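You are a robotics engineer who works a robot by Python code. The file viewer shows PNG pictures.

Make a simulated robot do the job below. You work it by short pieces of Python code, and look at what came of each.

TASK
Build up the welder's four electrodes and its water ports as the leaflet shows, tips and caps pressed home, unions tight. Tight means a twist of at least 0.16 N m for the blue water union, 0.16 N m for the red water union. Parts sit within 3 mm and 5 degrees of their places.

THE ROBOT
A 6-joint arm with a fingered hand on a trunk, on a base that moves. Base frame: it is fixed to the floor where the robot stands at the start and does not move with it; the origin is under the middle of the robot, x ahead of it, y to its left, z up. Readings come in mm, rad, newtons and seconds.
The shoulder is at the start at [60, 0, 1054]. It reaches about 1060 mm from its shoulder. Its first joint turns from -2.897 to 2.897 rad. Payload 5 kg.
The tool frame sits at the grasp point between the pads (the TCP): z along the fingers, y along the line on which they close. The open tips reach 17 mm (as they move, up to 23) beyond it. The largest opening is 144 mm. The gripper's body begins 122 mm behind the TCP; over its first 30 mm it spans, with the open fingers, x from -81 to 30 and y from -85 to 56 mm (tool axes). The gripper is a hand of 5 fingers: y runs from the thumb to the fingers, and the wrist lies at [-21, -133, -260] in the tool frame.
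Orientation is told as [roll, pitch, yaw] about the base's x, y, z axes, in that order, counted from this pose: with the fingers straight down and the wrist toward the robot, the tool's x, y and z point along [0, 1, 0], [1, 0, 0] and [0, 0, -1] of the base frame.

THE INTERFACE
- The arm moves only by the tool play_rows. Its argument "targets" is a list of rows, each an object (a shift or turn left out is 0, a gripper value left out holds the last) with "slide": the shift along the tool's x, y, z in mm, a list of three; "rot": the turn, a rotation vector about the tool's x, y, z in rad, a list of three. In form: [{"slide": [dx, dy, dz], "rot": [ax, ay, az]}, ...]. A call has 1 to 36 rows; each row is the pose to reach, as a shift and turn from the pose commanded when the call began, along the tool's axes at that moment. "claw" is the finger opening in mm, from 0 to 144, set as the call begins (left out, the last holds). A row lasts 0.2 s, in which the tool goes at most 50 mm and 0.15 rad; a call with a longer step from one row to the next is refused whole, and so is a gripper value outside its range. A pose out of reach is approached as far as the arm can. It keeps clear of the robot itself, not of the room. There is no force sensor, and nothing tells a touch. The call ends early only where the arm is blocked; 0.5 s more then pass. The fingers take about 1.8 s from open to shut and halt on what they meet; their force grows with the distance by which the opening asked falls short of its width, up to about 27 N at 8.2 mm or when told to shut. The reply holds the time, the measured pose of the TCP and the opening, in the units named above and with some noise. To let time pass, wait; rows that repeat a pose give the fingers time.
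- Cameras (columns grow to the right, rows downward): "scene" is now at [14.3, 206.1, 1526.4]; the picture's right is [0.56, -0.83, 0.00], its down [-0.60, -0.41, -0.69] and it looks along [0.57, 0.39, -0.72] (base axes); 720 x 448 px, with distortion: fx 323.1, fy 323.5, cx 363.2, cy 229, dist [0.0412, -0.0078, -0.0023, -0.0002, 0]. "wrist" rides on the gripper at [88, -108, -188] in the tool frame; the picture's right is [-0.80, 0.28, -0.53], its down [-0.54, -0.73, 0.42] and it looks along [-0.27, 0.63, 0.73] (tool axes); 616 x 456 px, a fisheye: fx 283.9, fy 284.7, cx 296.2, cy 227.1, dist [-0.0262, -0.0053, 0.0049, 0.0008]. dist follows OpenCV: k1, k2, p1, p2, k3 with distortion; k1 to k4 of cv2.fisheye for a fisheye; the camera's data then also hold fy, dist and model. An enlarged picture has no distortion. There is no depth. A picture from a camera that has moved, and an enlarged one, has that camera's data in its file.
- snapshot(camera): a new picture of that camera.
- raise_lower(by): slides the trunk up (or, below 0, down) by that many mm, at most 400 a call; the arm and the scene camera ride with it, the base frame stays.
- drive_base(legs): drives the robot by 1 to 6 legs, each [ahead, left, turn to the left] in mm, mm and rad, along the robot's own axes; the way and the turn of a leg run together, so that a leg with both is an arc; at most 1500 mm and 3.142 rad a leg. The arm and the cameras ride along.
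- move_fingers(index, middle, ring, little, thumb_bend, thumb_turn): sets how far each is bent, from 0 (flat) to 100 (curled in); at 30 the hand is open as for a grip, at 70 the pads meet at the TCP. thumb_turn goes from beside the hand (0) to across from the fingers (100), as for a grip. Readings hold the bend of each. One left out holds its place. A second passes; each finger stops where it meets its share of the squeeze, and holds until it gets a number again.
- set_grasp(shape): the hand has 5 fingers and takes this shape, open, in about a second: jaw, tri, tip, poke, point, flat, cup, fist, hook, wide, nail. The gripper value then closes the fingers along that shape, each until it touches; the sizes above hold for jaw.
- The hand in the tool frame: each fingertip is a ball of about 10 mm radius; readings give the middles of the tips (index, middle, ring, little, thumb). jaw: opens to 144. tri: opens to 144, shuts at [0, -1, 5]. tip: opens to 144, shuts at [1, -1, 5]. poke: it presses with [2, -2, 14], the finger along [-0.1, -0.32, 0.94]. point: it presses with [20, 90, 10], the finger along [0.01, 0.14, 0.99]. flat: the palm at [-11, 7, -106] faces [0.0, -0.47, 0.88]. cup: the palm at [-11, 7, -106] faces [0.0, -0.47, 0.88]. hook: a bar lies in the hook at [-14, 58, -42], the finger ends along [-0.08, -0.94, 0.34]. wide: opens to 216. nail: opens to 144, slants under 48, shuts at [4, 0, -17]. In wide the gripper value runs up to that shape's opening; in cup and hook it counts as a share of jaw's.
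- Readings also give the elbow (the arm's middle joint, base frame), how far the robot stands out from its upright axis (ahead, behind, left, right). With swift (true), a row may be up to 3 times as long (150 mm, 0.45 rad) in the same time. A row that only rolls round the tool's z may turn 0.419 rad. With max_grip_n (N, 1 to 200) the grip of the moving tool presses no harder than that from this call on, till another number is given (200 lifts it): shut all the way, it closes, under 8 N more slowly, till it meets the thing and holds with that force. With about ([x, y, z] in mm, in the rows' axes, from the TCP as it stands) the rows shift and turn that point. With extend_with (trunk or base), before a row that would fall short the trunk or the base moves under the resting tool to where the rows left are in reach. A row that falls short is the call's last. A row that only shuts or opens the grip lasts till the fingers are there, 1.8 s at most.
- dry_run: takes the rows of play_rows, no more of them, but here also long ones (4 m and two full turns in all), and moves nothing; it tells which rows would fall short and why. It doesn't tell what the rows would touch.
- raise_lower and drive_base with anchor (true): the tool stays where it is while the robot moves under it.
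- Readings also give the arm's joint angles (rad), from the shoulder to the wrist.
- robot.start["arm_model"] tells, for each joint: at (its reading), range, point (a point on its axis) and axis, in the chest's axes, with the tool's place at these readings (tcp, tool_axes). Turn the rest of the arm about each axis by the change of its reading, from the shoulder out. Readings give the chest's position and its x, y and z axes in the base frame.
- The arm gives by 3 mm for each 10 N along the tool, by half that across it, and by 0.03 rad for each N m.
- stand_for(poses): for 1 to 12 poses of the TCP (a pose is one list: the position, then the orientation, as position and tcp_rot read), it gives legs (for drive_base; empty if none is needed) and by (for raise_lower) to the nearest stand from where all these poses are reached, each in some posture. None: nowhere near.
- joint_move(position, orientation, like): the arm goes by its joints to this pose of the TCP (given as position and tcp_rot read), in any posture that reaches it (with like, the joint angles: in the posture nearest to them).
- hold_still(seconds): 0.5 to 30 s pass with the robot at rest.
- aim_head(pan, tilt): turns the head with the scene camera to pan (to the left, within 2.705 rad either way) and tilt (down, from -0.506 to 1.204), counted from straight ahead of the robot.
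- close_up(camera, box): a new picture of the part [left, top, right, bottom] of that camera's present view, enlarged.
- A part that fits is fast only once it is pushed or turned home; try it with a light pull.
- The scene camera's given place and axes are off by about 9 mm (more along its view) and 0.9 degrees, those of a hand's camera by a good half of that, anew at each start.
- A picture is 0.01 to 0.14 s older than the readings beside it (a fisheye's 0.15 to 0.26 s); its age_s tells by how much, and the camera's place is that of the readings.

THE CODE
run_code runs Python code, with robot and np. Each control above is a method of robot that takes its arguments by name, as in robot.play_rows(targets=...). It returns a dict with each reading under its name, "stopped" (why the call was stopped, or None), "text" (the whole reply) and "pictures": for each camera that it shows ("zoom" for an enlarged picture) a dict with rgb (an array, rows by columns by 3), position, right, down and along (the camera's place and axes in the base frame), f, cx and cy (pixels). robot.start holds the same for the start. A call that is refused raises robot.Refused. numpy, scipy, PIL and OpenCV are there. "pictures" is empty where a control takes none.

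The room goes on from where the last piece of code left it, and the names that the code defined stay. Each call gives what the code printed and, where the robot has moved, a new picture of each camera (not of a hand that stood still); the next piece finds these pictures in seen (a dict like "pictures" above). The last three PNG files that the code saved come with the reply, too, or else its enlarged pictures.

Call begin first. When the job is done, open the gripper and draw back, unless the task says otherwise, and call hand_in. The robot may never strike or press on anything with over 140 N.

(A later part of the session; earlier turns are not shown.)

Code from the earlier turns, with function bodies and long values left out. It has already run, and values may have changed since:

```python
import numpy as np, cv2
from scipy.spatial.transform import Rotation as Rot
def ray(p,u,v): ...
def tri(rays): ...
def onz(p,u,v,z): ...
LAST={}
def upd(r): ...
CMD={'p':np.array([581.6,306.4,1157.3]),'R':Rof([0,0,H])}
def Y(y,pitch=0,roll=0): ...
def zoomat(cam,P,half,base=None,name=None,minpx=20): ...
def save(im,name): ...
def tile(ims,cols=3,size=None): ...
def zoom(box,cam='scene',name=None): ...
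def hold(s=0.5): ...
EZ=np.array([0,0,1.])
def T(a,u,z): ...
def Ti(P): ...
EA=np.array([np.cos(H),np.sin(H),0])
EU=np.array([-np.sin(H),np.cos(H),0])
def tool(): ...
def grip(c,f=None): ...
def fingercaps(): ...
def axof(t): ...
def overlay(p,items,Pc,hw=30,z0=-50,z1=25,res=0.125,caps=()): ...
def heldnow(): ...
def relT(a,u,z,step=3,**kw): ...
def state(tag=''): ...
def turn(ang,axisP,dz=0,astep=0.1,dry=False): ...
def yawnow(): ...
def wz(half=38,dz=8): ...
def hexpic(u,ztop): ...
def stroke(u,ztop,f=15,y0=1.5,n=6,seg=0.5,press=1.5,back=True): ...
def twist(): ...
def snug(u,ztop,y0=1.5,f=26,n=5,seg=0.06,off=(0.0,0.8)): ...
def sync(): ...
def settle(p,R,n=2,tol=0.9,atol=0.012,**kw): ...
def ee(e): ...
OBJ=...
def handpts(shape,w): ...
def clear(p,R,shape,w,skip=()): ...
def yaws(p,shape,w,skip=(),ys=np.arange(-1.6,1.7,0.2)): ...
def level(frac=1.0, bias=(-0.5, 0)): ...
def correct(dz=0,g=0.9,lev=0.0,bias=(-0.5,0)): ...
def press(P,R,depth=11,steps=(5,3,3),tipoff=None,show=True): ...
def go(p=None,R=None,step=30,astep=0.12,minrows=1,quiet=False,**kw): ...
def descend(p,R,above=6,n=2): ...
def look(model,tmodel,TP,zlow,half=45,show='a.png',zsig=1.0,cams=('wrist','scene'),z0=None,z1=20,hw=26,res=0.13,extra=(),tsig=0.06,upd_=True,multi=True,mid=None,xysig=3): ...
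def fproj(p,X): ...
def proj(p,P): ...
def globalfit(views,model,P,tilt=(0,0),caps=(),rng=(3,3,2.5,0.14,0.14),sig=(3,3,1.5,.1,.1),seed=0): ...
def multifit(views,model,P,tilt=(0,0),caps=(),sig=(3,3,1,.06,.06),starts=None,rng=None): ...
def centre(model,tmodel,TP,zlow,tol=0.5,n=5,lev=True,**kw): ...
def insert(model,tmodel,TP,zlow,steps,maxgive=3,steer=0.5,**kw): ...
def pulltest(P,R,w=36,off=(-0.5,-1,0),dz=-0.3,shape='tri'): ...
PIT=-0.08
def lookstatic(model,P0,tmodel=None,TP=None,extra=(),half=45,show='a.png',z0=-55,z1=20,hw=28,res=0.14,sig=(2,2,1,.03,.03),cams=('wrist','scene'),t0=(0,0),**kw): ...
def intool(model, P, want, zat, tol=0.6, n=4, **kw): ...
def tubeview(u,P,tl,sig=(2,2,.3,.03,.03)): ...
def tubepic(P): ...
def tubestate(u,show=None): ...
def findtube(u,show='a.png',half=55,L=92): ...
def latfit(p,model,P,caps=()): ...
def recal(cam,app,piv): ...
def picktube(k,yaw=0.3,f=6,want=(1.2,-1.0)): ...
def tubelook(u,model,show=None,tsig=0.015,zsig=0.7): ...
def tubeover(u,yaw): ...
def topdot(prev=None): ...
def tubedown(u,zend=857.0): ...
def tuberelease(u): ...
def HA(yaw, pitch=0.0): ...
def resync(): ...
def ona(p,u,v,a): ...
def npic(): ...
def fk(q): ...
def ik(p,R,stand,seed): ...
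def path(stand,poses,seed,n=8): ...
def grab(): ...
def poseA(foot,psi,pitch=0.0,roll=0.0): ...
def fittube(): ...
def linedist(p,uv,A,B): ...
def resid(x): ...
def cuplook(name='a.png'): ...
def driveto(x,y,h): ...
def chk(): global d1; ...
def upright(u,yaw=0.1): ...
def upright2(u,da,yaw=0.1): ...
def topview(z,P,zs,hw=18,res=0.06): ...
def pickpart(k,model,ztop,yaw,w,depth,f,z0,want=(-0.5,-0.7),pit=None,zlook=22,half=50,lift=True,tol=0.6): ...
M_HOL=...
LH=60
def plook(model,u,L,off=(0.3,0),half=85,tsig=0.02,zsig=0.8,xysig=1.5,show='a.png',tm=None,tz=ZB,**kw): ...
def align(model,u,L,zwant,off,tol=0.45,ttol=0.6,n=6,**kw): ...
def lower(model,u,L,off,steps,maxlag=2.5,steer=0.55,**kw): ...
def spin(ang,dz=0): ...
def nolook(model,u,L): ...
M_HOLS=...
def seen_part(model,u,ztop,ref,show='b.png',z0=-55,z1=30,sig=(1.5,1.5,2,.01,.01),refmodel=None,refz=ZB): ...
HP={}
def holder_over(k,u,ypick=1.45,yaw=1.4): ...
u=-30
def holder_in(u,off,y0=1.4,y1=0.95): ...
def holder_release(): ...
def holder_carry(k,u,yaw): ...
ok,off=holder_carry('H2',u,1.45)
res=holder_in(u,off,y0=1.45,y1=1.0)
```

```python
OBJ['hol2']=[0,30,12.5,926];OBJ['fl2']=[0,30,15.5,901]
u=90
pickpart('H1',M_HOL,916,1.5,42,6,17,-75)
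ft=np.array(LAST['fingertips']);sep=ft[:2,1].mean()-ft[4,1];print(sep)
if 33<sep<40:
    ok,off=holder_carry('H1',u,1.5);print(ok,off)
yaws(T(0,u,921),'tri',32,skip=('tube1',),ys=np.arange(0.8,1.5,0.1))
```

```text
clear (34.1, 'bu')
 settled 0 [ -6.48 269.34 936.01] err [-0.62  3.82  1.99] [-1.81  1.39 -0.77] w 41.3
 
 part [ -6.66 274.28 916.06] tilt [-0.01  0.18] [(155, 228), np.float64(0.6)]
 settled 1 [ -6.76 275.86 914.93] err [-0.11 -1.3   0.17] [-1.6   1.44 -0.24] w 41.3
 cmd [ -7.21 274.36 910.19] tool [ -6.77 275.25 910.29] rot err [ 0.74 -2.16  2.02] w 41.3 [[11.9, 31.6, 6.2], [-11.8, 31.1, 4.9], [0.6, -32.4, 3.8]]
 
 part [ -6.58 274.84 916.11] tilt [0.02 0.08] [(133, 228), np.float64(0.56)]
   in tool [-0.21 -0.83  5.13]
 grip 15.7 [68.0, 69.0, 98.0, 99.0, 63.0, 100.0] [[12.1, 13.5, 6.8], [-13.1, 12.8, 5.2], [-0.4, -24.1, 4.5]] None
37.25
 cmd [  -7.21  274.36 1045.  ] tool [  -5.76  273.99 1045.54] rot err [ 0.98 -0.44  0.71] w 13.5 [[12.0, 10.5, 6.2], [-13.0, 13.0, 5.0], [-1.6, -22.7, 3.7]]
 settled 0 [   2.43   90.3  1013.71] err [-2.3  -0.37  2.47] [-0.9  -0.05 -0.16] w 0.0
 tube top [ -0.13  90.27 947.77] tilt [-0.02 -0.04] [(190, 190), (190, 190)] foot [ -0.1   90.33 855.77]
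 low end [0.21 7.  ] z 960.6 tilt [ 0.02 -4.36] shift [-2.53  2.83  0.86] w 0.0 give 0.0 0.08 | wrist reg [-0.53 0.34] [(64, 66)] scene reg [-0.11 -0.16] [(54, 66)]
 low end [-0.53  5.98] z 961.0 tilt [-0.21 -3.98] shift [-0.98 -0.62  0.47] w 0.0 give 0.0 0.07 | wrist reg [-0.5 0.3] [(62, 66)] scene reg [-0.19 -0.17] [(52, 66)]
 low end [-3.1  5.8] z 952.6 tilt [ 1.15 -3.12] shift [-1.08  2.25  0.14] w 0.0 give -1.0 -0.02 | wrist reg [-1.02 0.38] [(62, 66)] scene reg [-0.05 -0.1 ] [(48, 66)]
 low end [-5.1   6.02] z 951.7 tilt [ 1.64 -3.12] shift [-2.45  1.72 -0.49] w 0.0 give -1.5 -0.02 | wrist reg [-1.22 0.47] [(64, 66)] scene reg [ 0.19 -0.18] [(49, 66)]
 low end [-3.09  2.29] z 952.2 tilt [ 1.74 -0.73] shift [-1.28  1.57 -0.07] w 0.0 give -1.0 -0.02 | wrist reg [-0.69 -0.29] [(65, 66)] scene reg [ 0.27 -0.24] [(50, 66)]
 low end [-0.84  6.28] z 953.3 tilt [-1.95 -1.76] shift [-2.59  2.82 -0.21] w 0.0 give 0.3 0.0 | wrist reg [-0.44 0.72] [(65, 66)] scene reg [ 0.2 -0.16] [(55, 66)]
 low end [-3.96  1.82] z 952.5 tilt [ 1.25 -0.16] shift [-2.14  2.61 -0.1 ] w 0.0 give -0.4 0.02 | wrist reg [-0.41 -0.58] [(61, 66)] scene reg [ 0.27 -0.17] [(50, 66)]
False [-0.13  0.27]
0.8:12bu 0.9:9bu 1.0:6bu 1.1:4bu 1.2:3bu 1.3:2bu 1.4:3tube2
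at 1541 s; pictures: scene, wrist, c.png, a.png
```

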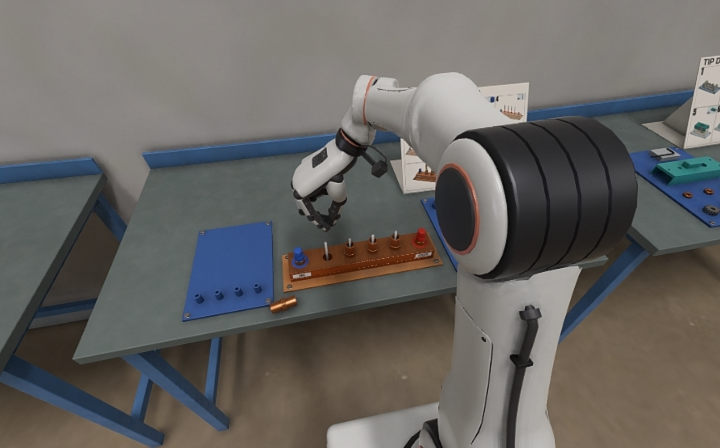

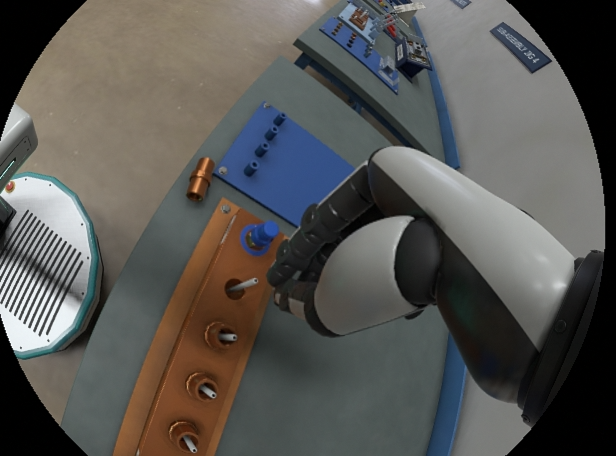

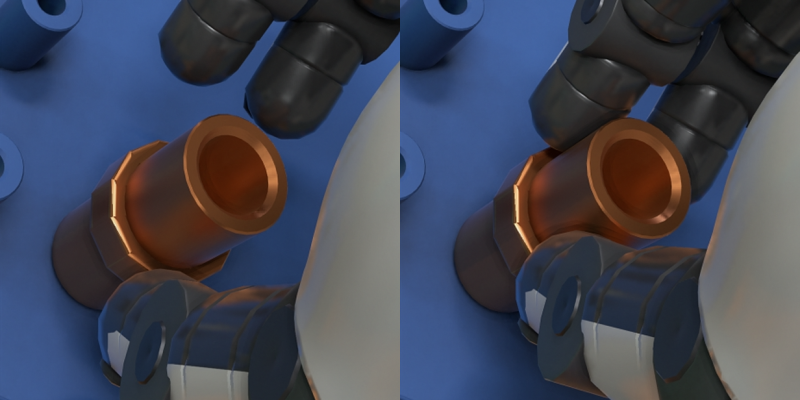

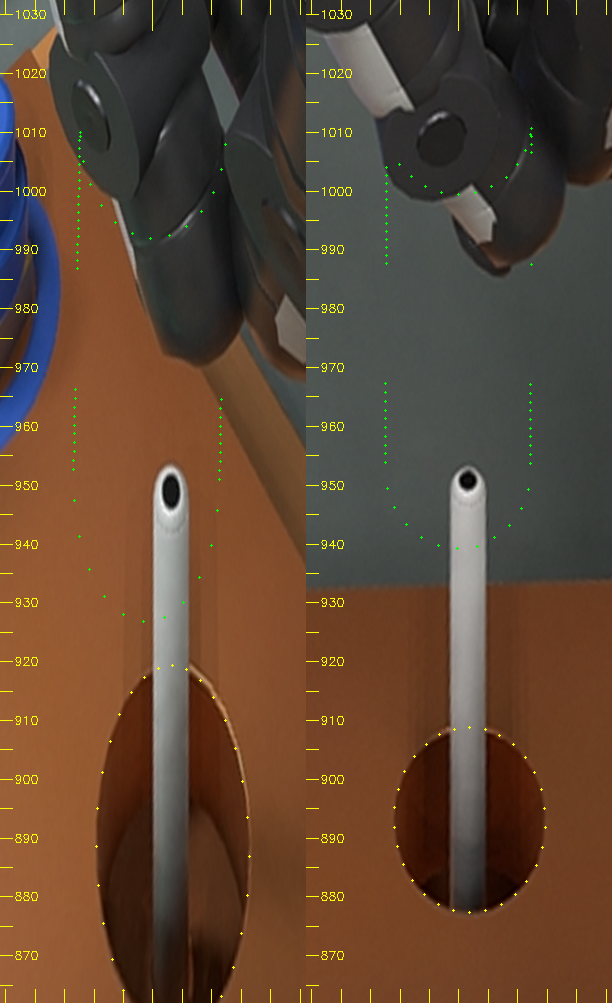

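```python
go(T(0,130,1050),Y(1.5,PIT),quiet=True,claw=45);hold();resync()
zs=zoomat('scene',T(-95,215,865),60);zw=zoomat('wrist',T(-95,215,865),60)
save(zs['rgb'],'a.png');save(zw['rgb'],'b.png');save(zoomat('scene',T(0,100,900),130)['rgb'],'c.png')
findtube(90,show=None)
```

```text
tube top [ -0.    90.28 947.51] tilt [ 0.09 -0.02] [(190, 190), (190, 190)] foot [ -0.15  90.32 855.51]
at 1543 s; pictures: scene, wrist, a.png, b.png, c.png
```

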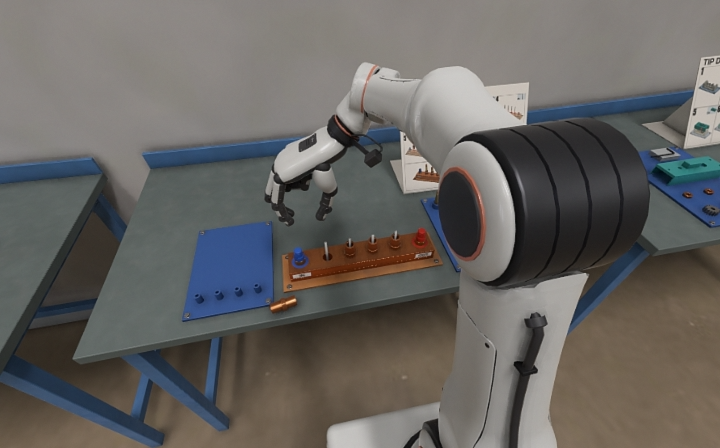

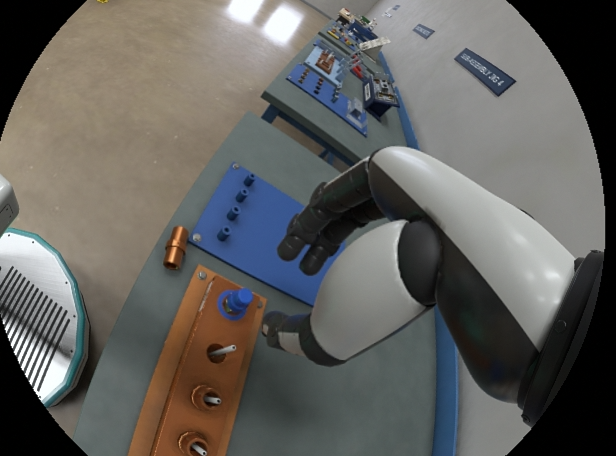

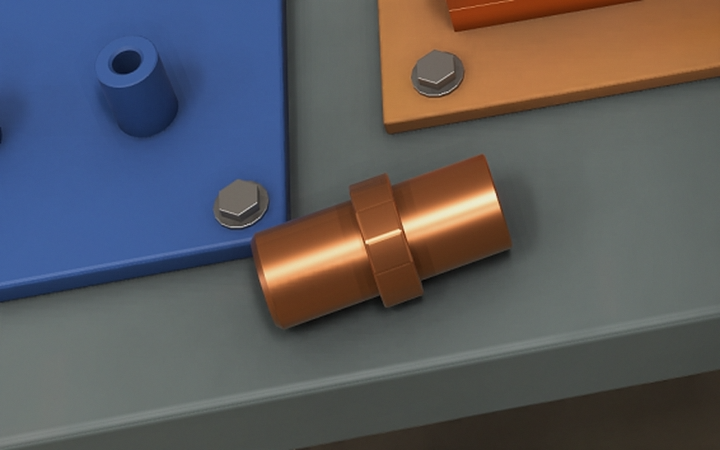

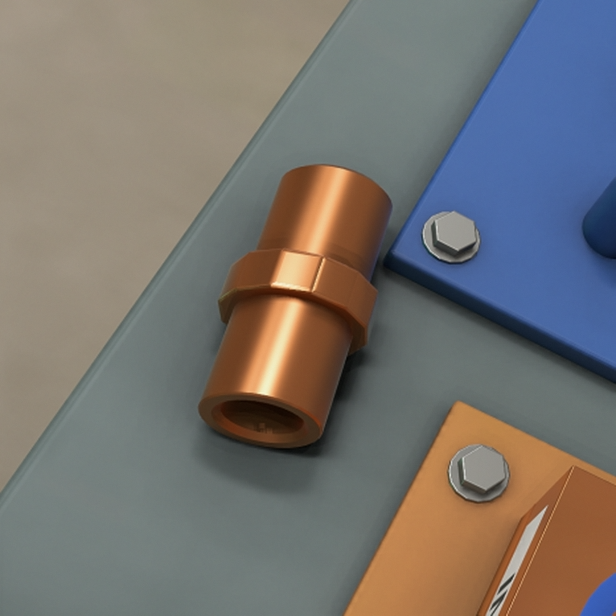

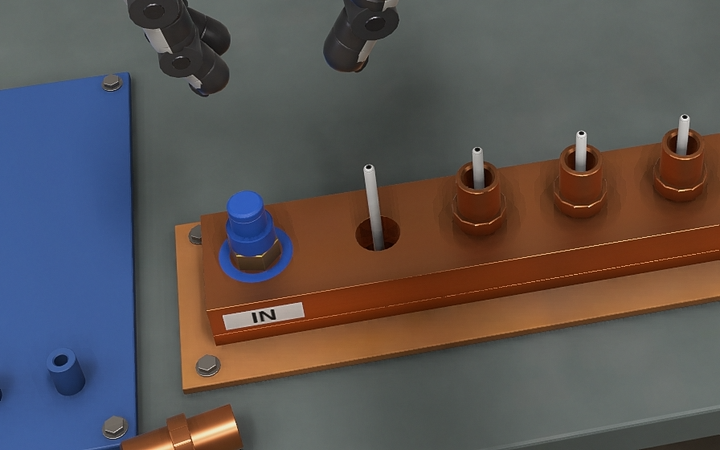

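```python
Xt,e1=tri([ray(zs,497,202),ray(zw,262,420)]);Xb,e2=tri([ray(zs,267,282),ray(zw,337,190)])
print(Ti(Xt),e1,Ti(Xb),e2,np.linalg.norm(Xt-Xb))
for nm,px in (('tray corner',(289,224)),('plate corner',(385,124))): print(nm,Ti(onz(zs,*px,856)))
print('edge',Ti(onz(zs,360,378,850)))
def fitfree(vs,model,P,ax,caps=(),rng=(4,4,4,.15,.15),sig=(3,3,3,.1,.1)):
    # fit for a part whose axis is not upright: turn the views so that it is
    v=np.cross(ax,EZ);s=np.linalg.norm(v);Q=Rot.from_rotvec(v/s*np.arctan2(s,ax@EZ)).as_matrix() if s>1e-6 else np.eye(3)
    def tr(z):
        q=dict(z);q['position']=P+Q@(z['position']-P)
        for k in ('right','down','along'): q[k]=Q@np.array(z[k])
        return q
    v2=[tr(z) for z in vs];c2=[(P+Q@(a-P),P+Q@(b-P),r) for a,b,r in caps]
    r=globalfit(v2,model,P,(0,0),c2,rng=rng,sig=sig)
    im=tile([overlay(z,[(model,r[0],r[1],(0,255,0))],r[0],hw=25,z0=-80,z1=20,res=0.2,caps=c2) for z in v2])
    return P+Q.T@(r[0]-P),Q.T@axof(r[1]),round(r[2]/r[3],2),im
M_HOLF=[('cyl',12.3,-24,-1.5),('cyl',12.3,-57,-38),('rim',12.3,-0.7,0,80),('rim',12.25,-58.2,0,75)]
ax=(Xt-Xb)/np.linalg.norm(Xt-Xb)
Ph,axh,sc,im=fitfree([zs,zw],M_HOLF,Xt,ax);print(Ti(Ph),ee(axh),sc,Ti(Ph-30*axh));save(im,'a.png')
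```

```text
[-95.35 180.79 865.08] [0.4018884576092038, 0.40188845760936925] [-107.53  237.82  866.91] [0.4955973302735115, 0.4955973302733872] 58.35014842956913
tray corner [-85.29 233.83 856.  ]
plate corner [-60.15 208.68 856.  ]
edge [-129.16  218.51  850.  ]
[-95.14 180.17 865.09] [ 0.2  -0.98 -0.01] 0.57 [-101.2   209.55  865.49]
at 1543 s; pictures: a.png
```

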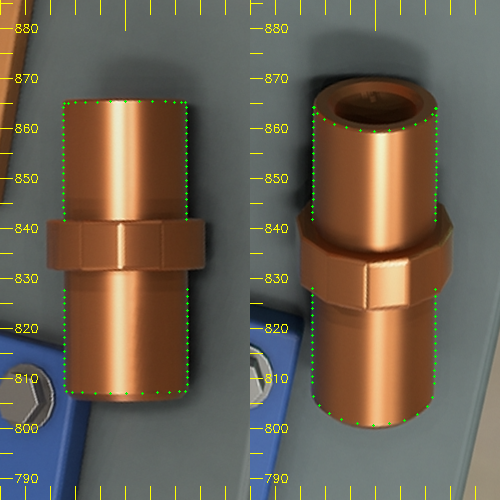

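```python
Pc=Ph-29*axh;R=Y(0.2,0)
go(T(-101,209.5,1000),R,quiet=True,claw=37,max_grip_n=200);hold();sync()
settle(Pc*[1,1,0]+[0,0,905],R,n=1,step=15)
zw=zoomat('wrist',Pc,55);caps=fingercaps()
P1,a1_,sc,im=fitfree([zw],M_HOLF,Ph,axh,caps,rng=(3,3,3,.03,.03),sig=(2,2,2,.01,.01));print(Ti(P1),ee(a1_),sc)
# keep the known height: slide along the camera ray
d=(P1-zw['position']);P1=P1+d*(Ph[2]-P1[2])/d[2];print(Ti(P1))
Pc=P1-29*axh
descend(Pc*[1,1,0]+[0,0,873]+R@[0,0.0,0],R,above=8,n=1)
save(wz(55),'a.png');save(zoomat('scene',Pc,55)['rgb'],'b.png')
```

```text
settled 1 [-100.3   208.13  906.23] err [-0.77  0.29 -1.23] [ 5.4  -2.74 -1.82] w 37.6
[-95.62 181.91 866.14] [ 0.2  -0.98 -0.01] 0.58
[-95.05 181.51 865.09]
 settled 1 [-100.99  210.12  880.08] err [ 0.12 -0.19  0.92] [ 5.92 -3.33 -2.01] w 37.6
 cmd [-100.89  209.87  873.46] tool [-102.27  208.79  872.86] rot err [-8.47  5.23  2.15] w 37.6 [[12.3, 27.9, 6.4], [-13.0, 29.4, 4.4], [0.1, -29.9, 4.0]]
at 1554 s; pictures: scene, wrist, a.png, b.png
```

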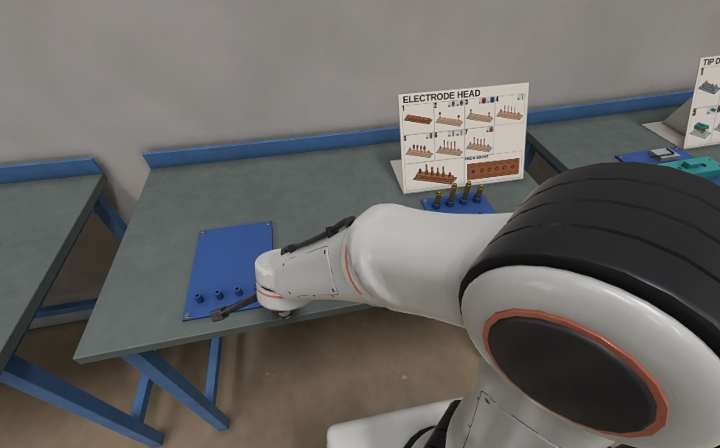

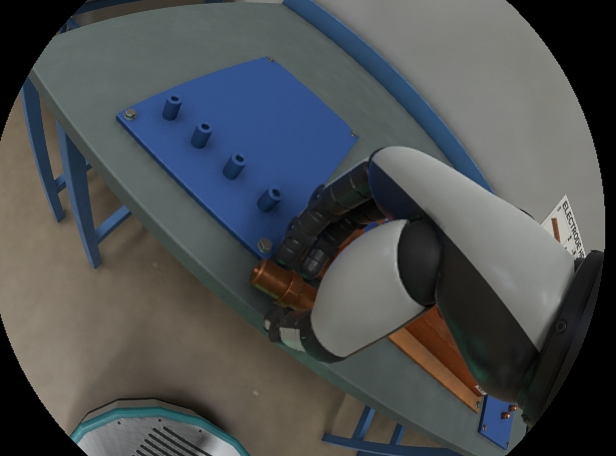

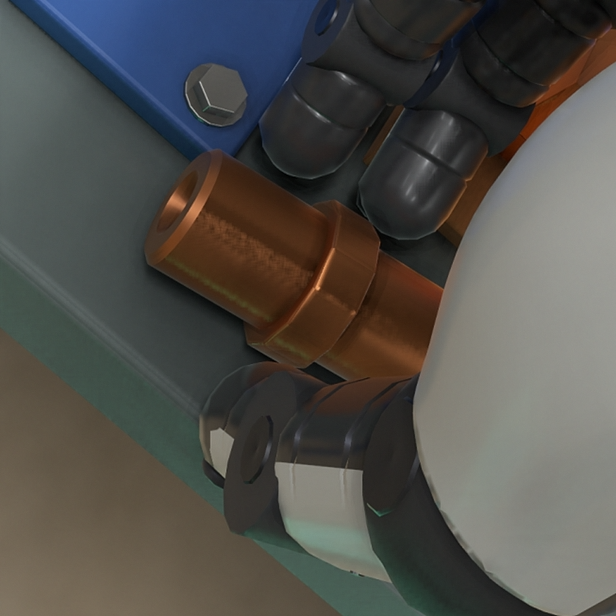

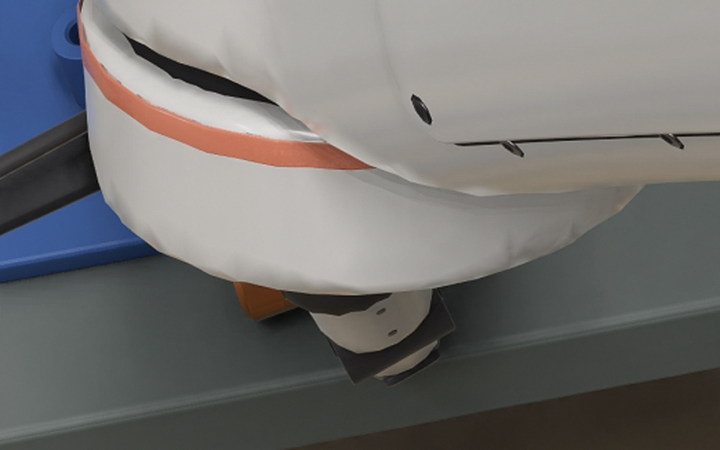

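```python
def tips(): return [LAST['fingertips'][i] for i in (0,1,4)]
relT(0.8,0.6,0);grip(31,200);relT(0,0,-2.2,step=1);hold();state()
grip(21);a1=wz(55)
relT(-1,0,4,step=2);hold();state();a2=wz(55)
for i in range(3): hold(1.5);print(LAST['width'],tips())
save(tile([a1,a2,wz(55)],3,400),'a.png')
```

```text
grip 30.2 [61.0, 62.0, 95.0, 96.0, 62.0, 100.0] [[11.7, 26.2, 6.3], [-13.2, 24.2, 5.7], [0.1, -27.7, 5.2]] None
 cmd [-100.09  210.47  871.26] tool [-100.74  209.98  870.76] rot err [-9.27  5.05  2.75] w 30.9 [[11.7, 26.2, 6.3], [-13.2, 24.2, 5.7], [0.0, -26.8, 4.3]]
 grip 24.2 [64.0, 64.0, 100.0, 100.0, 63.0, 100.0] [[11.5, 21.0, 5.7], [-12.9, 21.8, 4.9], [-0.1, -20.9, 3.1]] None
 cmd [-101.09  210.47  875.26] tool [-101.41  210.11  875.17] rot err [-8.54  4.36  2.93] w 22.7 [[12.2, 20.6, 5.6], [-12.7, 20.3, 5.1], [-0.1, -22.1, 4.7]]
22.7 [[12.2, 20.6, 5.6], [-11.9, 21.6, 4.9], [-0.1, -22.1, 4.7]]
22.7 [[12.2, 20.6, 5.6], [-11.9, 21.6, 4.9], [-0.1, -22.1, 4.7]]
22.7 [[12.2, 20.6, 5.6], [-11.9, 21.6, 4.9], [-0.1, -22.1, 4.7]]
at 1566 s; pictures: scene, wrist, a.png
```

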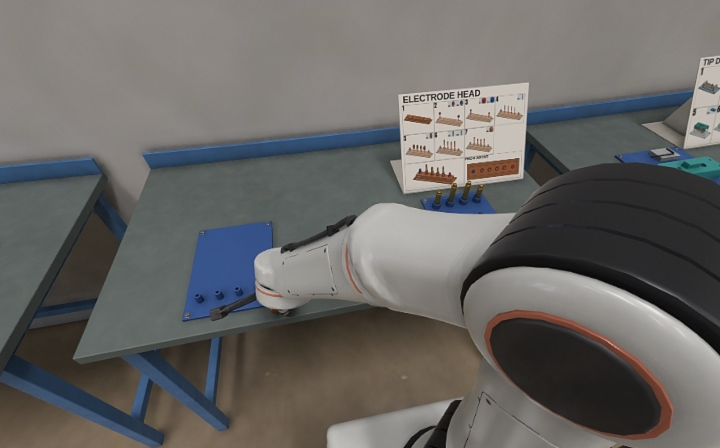

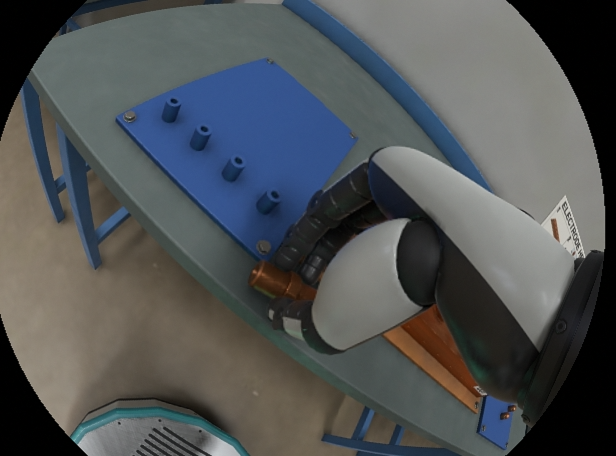

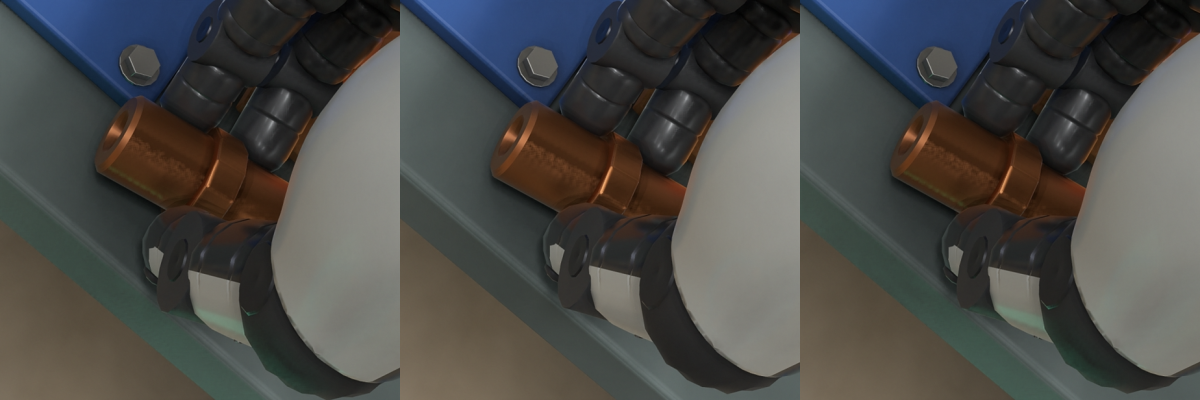

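```python
a0=zoom([235,245,345,335],'wrist')['rgb']
grip(17.5);a1=zoom([235,245,345,335],'wrist')['rgb']
relT(0,0,6,step=2);hold();state();a2=zoom([235,245,345,335],'wrist')['rgb']
save(tile([a0,a1,a2],3,450),'a.png')
```

```text
grip 21.1 [65.0, 65.0, 100.0, 100.0, 65.0, 100.0] [[12.7, 19.2, 4.6], [-13.2, 20.2, 5.3], [-0.2, -20.6, 4.3]] None
 cmd [-101.09  210.47  881.26] tool [-100.58  210.03  882.46] rot err [-8.2   4.35  2.36] w 15.5 [[11.9, 16.0, 5.0], [-13.0, 17.3, 4.8], [0.1, -18.3, 4.4]]
at 1569 s; pictures: scene, wrist, a.png
```

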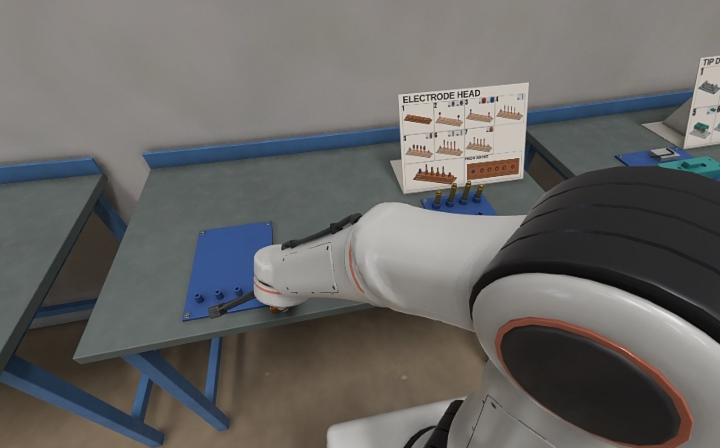

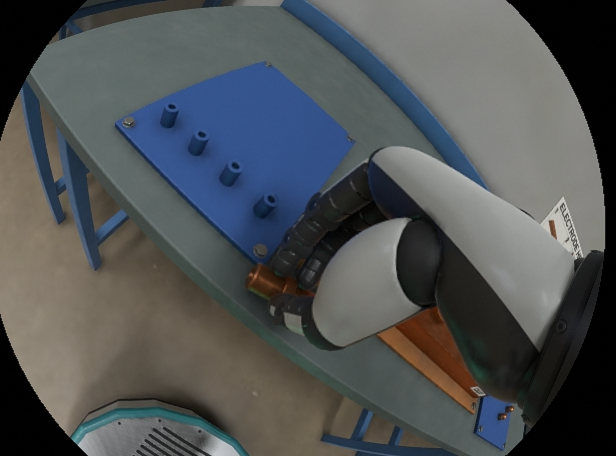

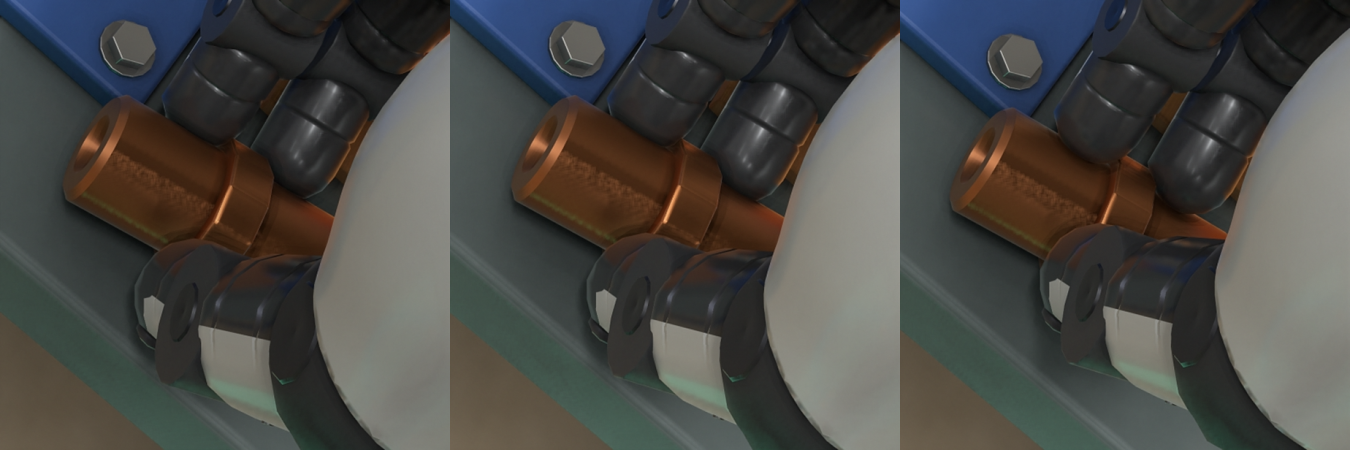

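```python
grip(34)
zw=zoomat('wrist',Pc,55);caps=fingercaps()
P1,a1_,sc,im=fitfree([zw],M_HOLF,Pc+29*axh,axh,caps,rng=(3,3,3,.06,.06),sig=(2,2,2,.03,.03));print(Ti(P1),ee(a1_),sc)
d=(P1-zw['position']);P1=P1+d*(Ph[2]-P1[2])/d[2];print(Ti(P1-29*axh))
relT(0.5,0,-9,step=2);hold();state();grip(30);relT(0,0,-4.5,step=1);hold();state()
a0=zoom([235,245,345,335],'wrist')['rgb'];save(tile([a0,im],2,500),'a.png')
```

```text
grip 34.2 [60.0, 61.0, 95.0, 97.0, 60.0, 100.0] [[11.6, 27.2, 6.5], [-13.9, 27.1, 6.4], [-0.1, -29.2, 4.0]] None
[-95.51 181.74 865.18] [ 0.22 -0.98  0.01] 0.62
[-101.32  210.1   865.48]
 cmd [-100.59  210.47  872.26] tool [-101.84  210.07  873.  ] rot err [-9.72  5.28  2.65] w 34.2 [[11.6, 27.2, 6.5], [-13.9, 27.1, 6.4], [-0.1, -29.2, 4.0]]
 grip 30.6 [61.0, 62.0, 95.0, 96.0, 61.0, 100.0] [[12.2, 24.6, 5.9], [-13.3, 25.1, 4.7], [0.2, -26.0, 5.0]] None
 cmd [-100.59  210.47  867.76] tool [-101.59  209.81  867.87] rot err [-7.55  2.54 -1.75] w 30.2 [[12.6, 24.4, 5.0], [-13.3, 25.1, 4.7], [0.2, -26.0, 5.0]]
at 1575 s; pictures: scene, wrist, a.png
```

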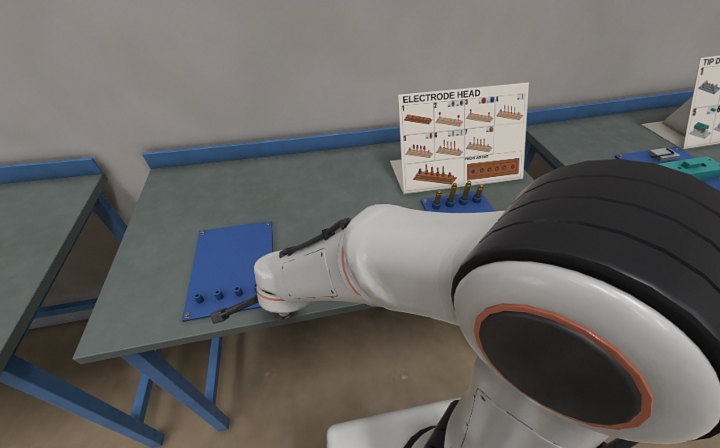

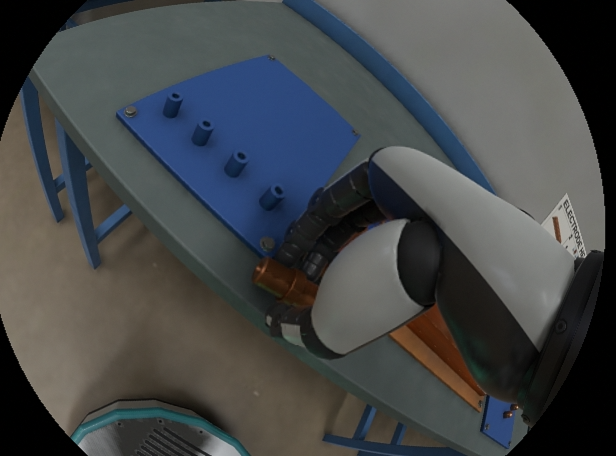

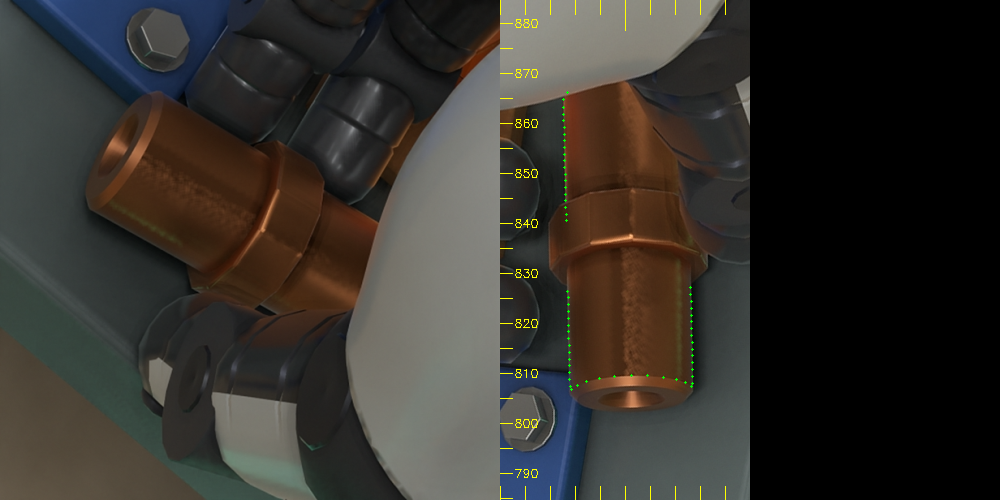

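```python
B_=[235,245,345,335]
grip(15);a1=zoom(B_,'wrist')['rgb']
relT(-0.5,0,4,step=1.5);hold();state();a2=zoom(B_,'wrist')['rgb']
hold(2);print(tips());a3=zoom(B_,'wrist')['rgb']
save(tile([a1,a2,a3],3,450),'a.png')
```

```text
grip 23.3 [64.0, 64.0, 100.0, 100.0, 64.0, 100.0] [[12.4, 21.0, 4.9], [-12.1, 21.5, 5.6], [0.4, -21.5, 4.5]] None
 cmd [-101.09  210.47  871.76] tool [-100.02  210.15  872.04] rot err [-7.25  3.43  0.99] w 23.3 [[11.9, 20.9, 5.4], [-12.1, 21.5, 5.6], [-0.2, -20.8, 4.8]]
[[11.9, 20.9, 5.4], [-12.1, 21.5, 5.6], [-0.2, -20.8, 4.8]]
at 1581 s; pictures: scene, wrist, a.png
```

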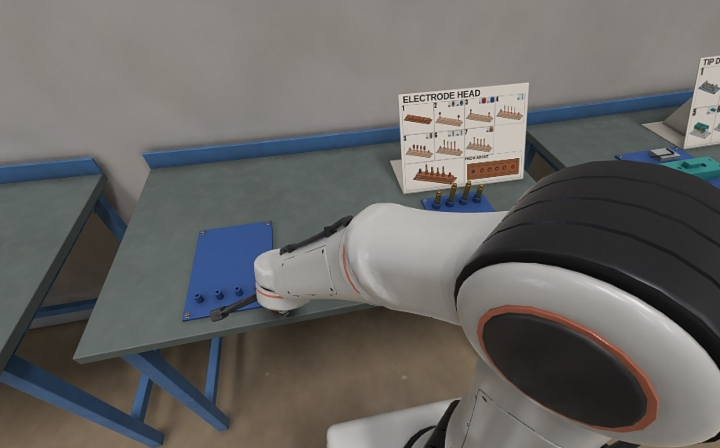

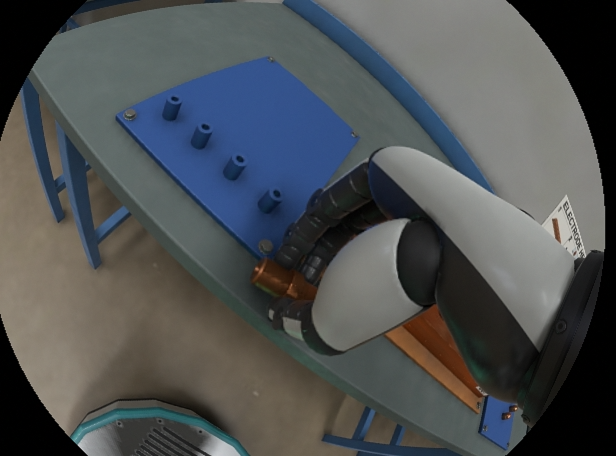

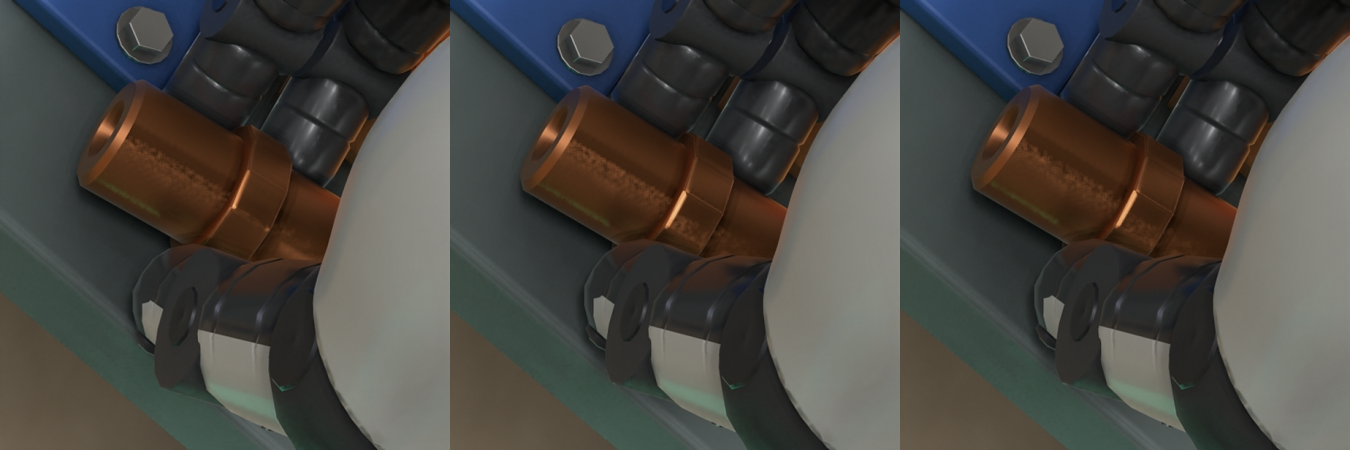

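```python
a1=zoom(B_,'wrist')['rgb']
relT(0,0,4,step=1.5);hold();state();z2=zoom(B_,'wrist');a2=z2['rgb']
hold(2);print(tips());a3=zoom(B_,'wrist')['rgb']
save(tile([a1,a2,a3],3,450),'a.png')
save(zoomat('scene',Pc,45)['rgb'],'b.png')
```

```text
cmd [-101.09  210.47  875.76] tool [-101.37  210.68  875.  ] rot err [-2.47  4.28  1.89] w 22.6 [[11.8, 20.0, 4.5], [-11.9, 19.9, 5.4], [-0.2, -20.8, 4.8]]
[[11.8, 20.0, 4.5], [-11.9, 19.9, 5.4], [-0.2, -20.8, 4.8]]
at 1584 s; pictures: scene, wrist, a.png, b.png
```

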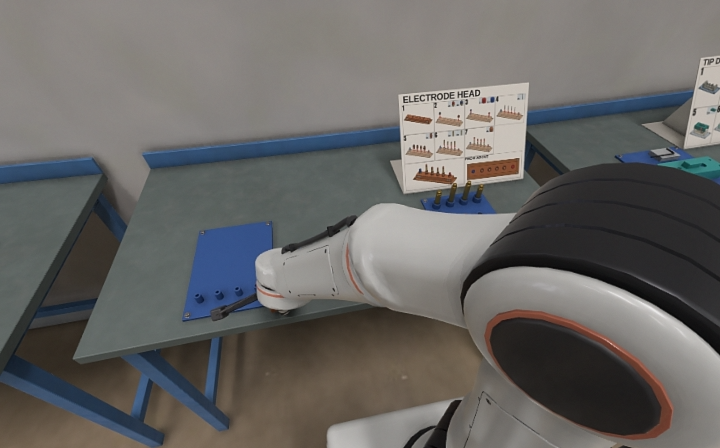

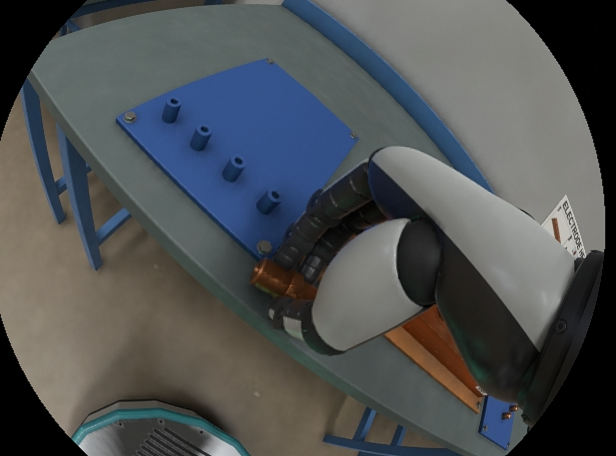

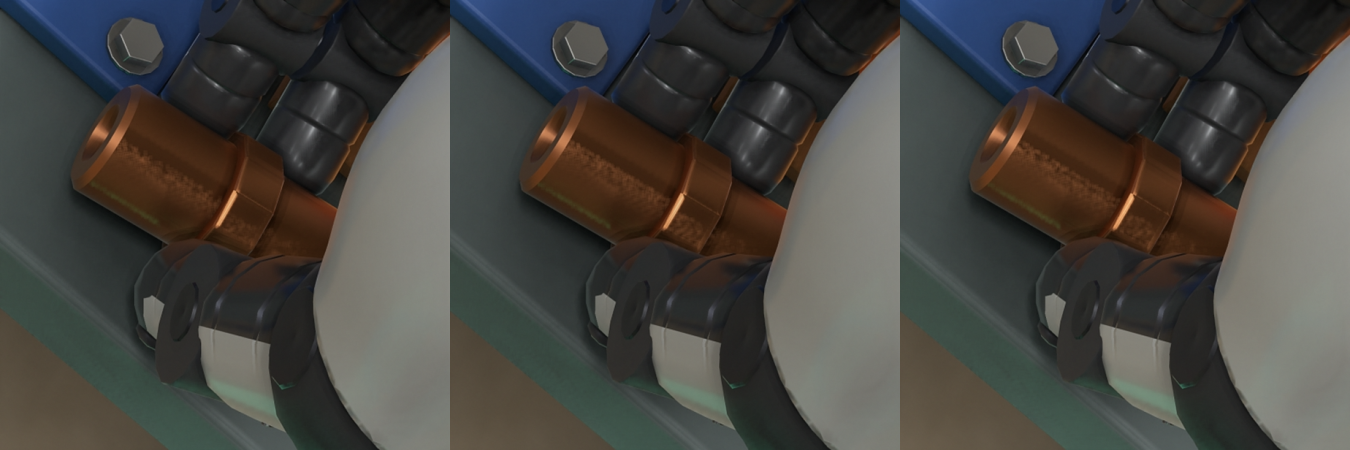

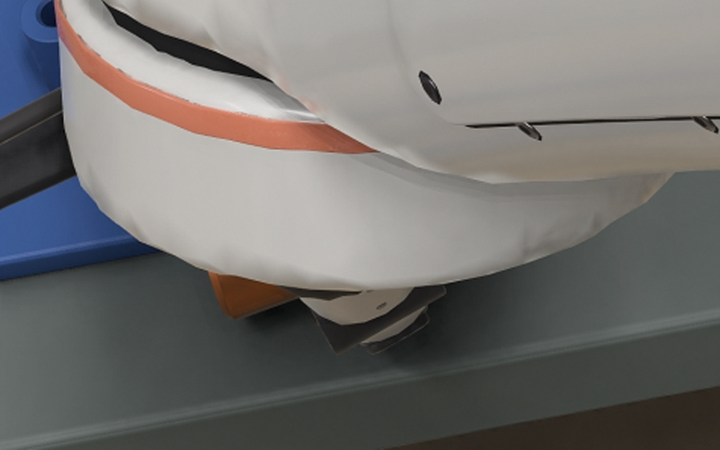

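```python
def lying_in_tool():
    zw=zoomat('wrist',CMD['p'],55);caps=fingercaps();tp_,tR=tool()
    axg=-tR[:,0];Pg=tp_+tR@np.array([-29,-0.5,4])
    P1,a1_,sc,im=fitfree([zw],M_HOLF,Pg,axg,caps,rng=(4,4,4,.1,.1),sig=(3,3,3,.05,.05))
    C_=P1-29*a1_;q=tR.T@(C_-tp_);d=tR.T@(C_-zw['position']);ft=np.array(LAST['fingertips']);yc=(ft[:2,1].mean()+ft[4,1])/2+1.3
    q2=q+d*(yc-q[1])/d[1];print(' centre in tool',q,'->',q2,'axis',tR.T@a1_,sc,tips());return im
save(lying_in_tool(),'a.png')
relT(0,0,5,step=1.5);hold(2);lying_in_tool();hold(3);save(lying_in_tool(),'b.png')
```

```text
centre in tool [ 0.76 -0.44  5.81] -> [-0.27  0.87  8.22] axis [-1.   -0.02 -0.03] 0.54 [[11.8, 20.0, 4.5], [-11.9, 19.9, 5.4], [-0.2, -20.8, 4.8]]
 centre in tool [ 0.93 -0.17  6.4 ] -> [-0.75  1.98 10.33] axis [-1.   -0.01 -0.03] 0.52 [[11.8, 21.2, 4.9], [-11.2, 20.3, 4.8], [0.6, -19.4, 3.5]]
 centre in tool [ 0.95 -0.2   6.32] -> [-0.76  1.98 10.31] axis [-1.   -0.01 -0.03] 0.54 [[11.8, 21.2, 4.9], [-11.2, 20.3, 4.8], [0.6, -19.4, 3.5]]
at 1590 s; pictures: scene, wrist, a.png, b.png
```

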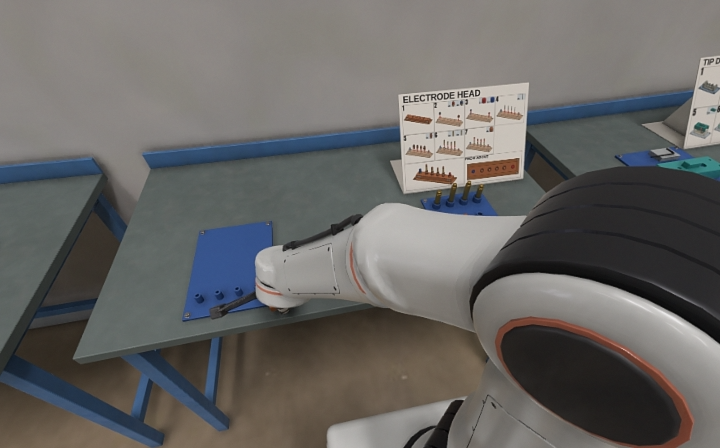

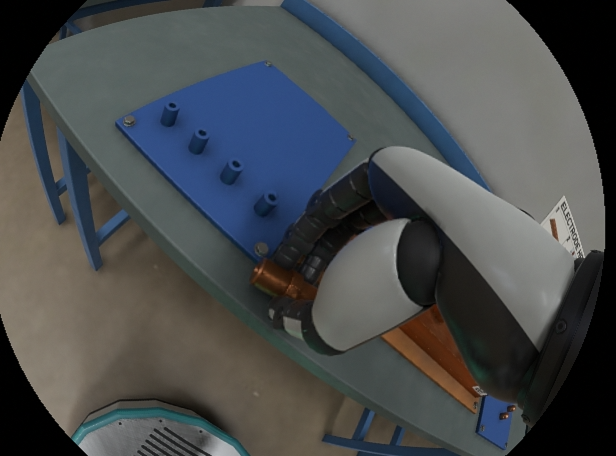

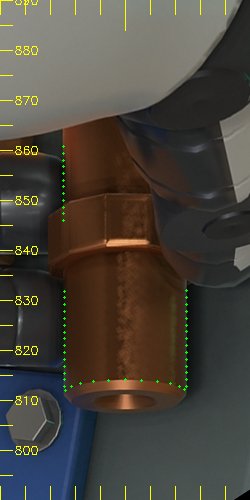

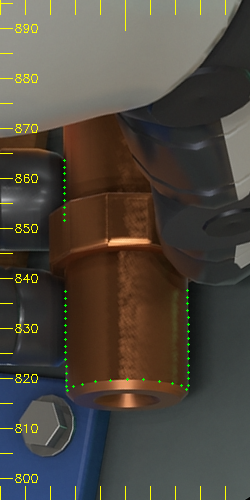

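```python
relT(1.0,0,-9.5,step=1.5);hold();state()
grip(27);grip(36);relT(0,0,30,step=6);relT(20,0,80,step=20);hold();sync()
upd(robot.set_grasp(shape='tip'))
go(T(-60,170,985),Y(1.5,0),quiet=True,claw=80);hold();sync();print(LAST['fingertips'],LAST['joint angles'])
zs=zoomat('scene',Pc,60);zw=zoomat('wrist',Pc,60)
Ph,axh,sc,im=fitfree([zs,zw],M_HOLF,Pc+29*axh,axh,fingercaps());print(Ti(Ph),ee(axh),sc,Ti(Ph-30*axh));save(im,'a.png')
```

```text
cmd [-100.09  210.47  871.26] tool [-98.72 210.6  872.99] rot err [-0.08  4.74  1.08] w 22.0 [[11.8, 21.2, 4.9], [-12.6, 21.3, 4.5], [0.5, -20.3, 3.7]]
 grip 29.3 [63.0, 63.0, 99.0, 100.0, 62.0, 100.0] [[13.1, 22.7, 4.9], [-13.6, 23.0, 4.6], [-0.1, -23.8, 3.4]] None
 grip 35.8 [60.0, 60.0, 95.0, 96.0, 60.0, 100.0] [[12.0, 28.0, 4.9], [-11.7, 28.4, 5.9], [-0.2, -29.8, 5.0]] None
[[0.2, 50.1, 5.4], [-11.5, -5.7, -67.0], [-36.2, -10.8, -78.7], [-51.2, -11.7, -88.8], [0.8, -52.1, 4.5]] [-0.185, 0.103, 0.0, 1.951, 0.396, 1.232, -2.035]
[-90.45 182.06 867.69] [ 0.23 -0.97  0.05] 0.5 [-97.24 211.25 866.25]
at 1603 s; pictures: scene, wrist, a.png
```

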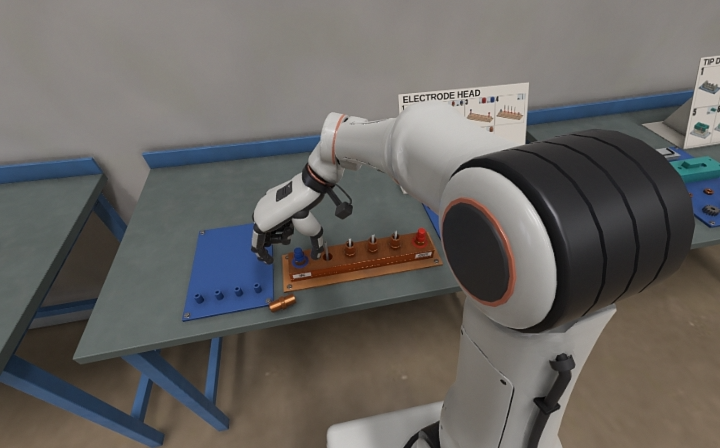

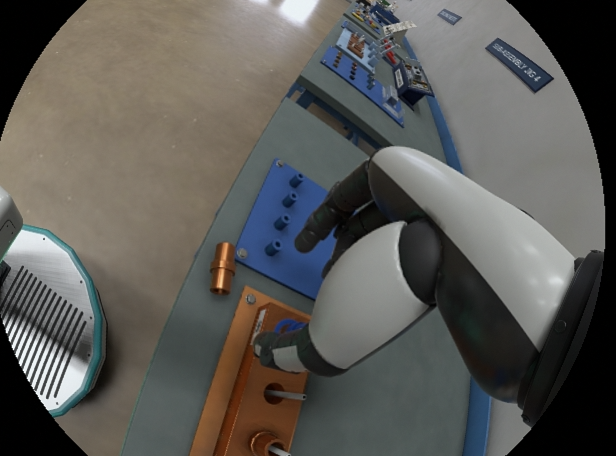

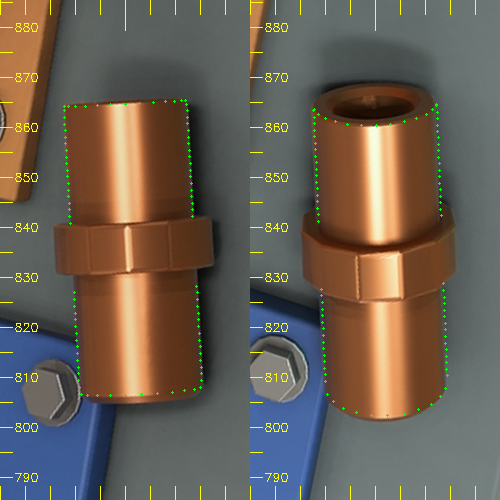

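```python
Pc=Ph-30*axh;Pc[2]=865.5;yw=np.arctan2(-axh@EU,-axh@EA);print(yw);R=Y(yw,0)
pt=Pc+R@[-0.5,1.0,-5]
print(clear(pt,R,'tip',74))
go(pt+[0,0,110],R,quiet=True,claw=76);hold();sync()
settle(pt+[0,0,40],R,n=1,step=15)
zs=zoomat('scene',Pc,60);zw=zoomat('wrist',Pc,60)
P1,a1_,sc,im=fitfree([zw],M_HOLF,Ph,axh,fingercaps(),rng=(3,3,3,.06,.06),sig=(2,2,2,.03,.03));print(Ti(P1),ee(a1_),sc)
C1=P1-30*a1_;d=(C1-zw['position']);C1=C1+d*(865.5-C1[2])/d[2];print(Ti(C1),LAST['joint angles'])
pt=C1+R@[-0.5,1.0,-5]
descend(pt,R,above=8,n=1)
save(zoomat('wrist',Pc,65)['rgb'],'a.png');save(zoomat('scene',Pc,65)['rgb'],'b.png')
```

```text
1.799527578863648
(47.7, 'bu')
 settled 1 [-96.86 213.92 911.47] err [ 0.21 -1.57 -0.97] [ 3.15 -0.32  1.17] w 75.5
[-90.4  181.21 866.8 ] [ 0.23 -0.97  0.03] 0.61
[-97.27 210.59 865.5 ] [-0.295, 0.234, 0.0, 1.986, 0.436, 1.218, -2.299]
 settled 1 [-97.41 212.08 879.26] err [ 0.48 -0.31 -0.76] [2.97 0.44 1.13] w 75.5
 cmd [-96.93 211.59 870.12] tool [-97.76 211.36 871.43] rot err [-3.98 -0.34 -1.33] w 75.5 [[-0.2, 48.0, 6.0], [-12.0, -4.7, -66.0], [0.4, -48.5, 4.0]]
at 1612 s; pictures: scene, wrist, a.png, b.png
```

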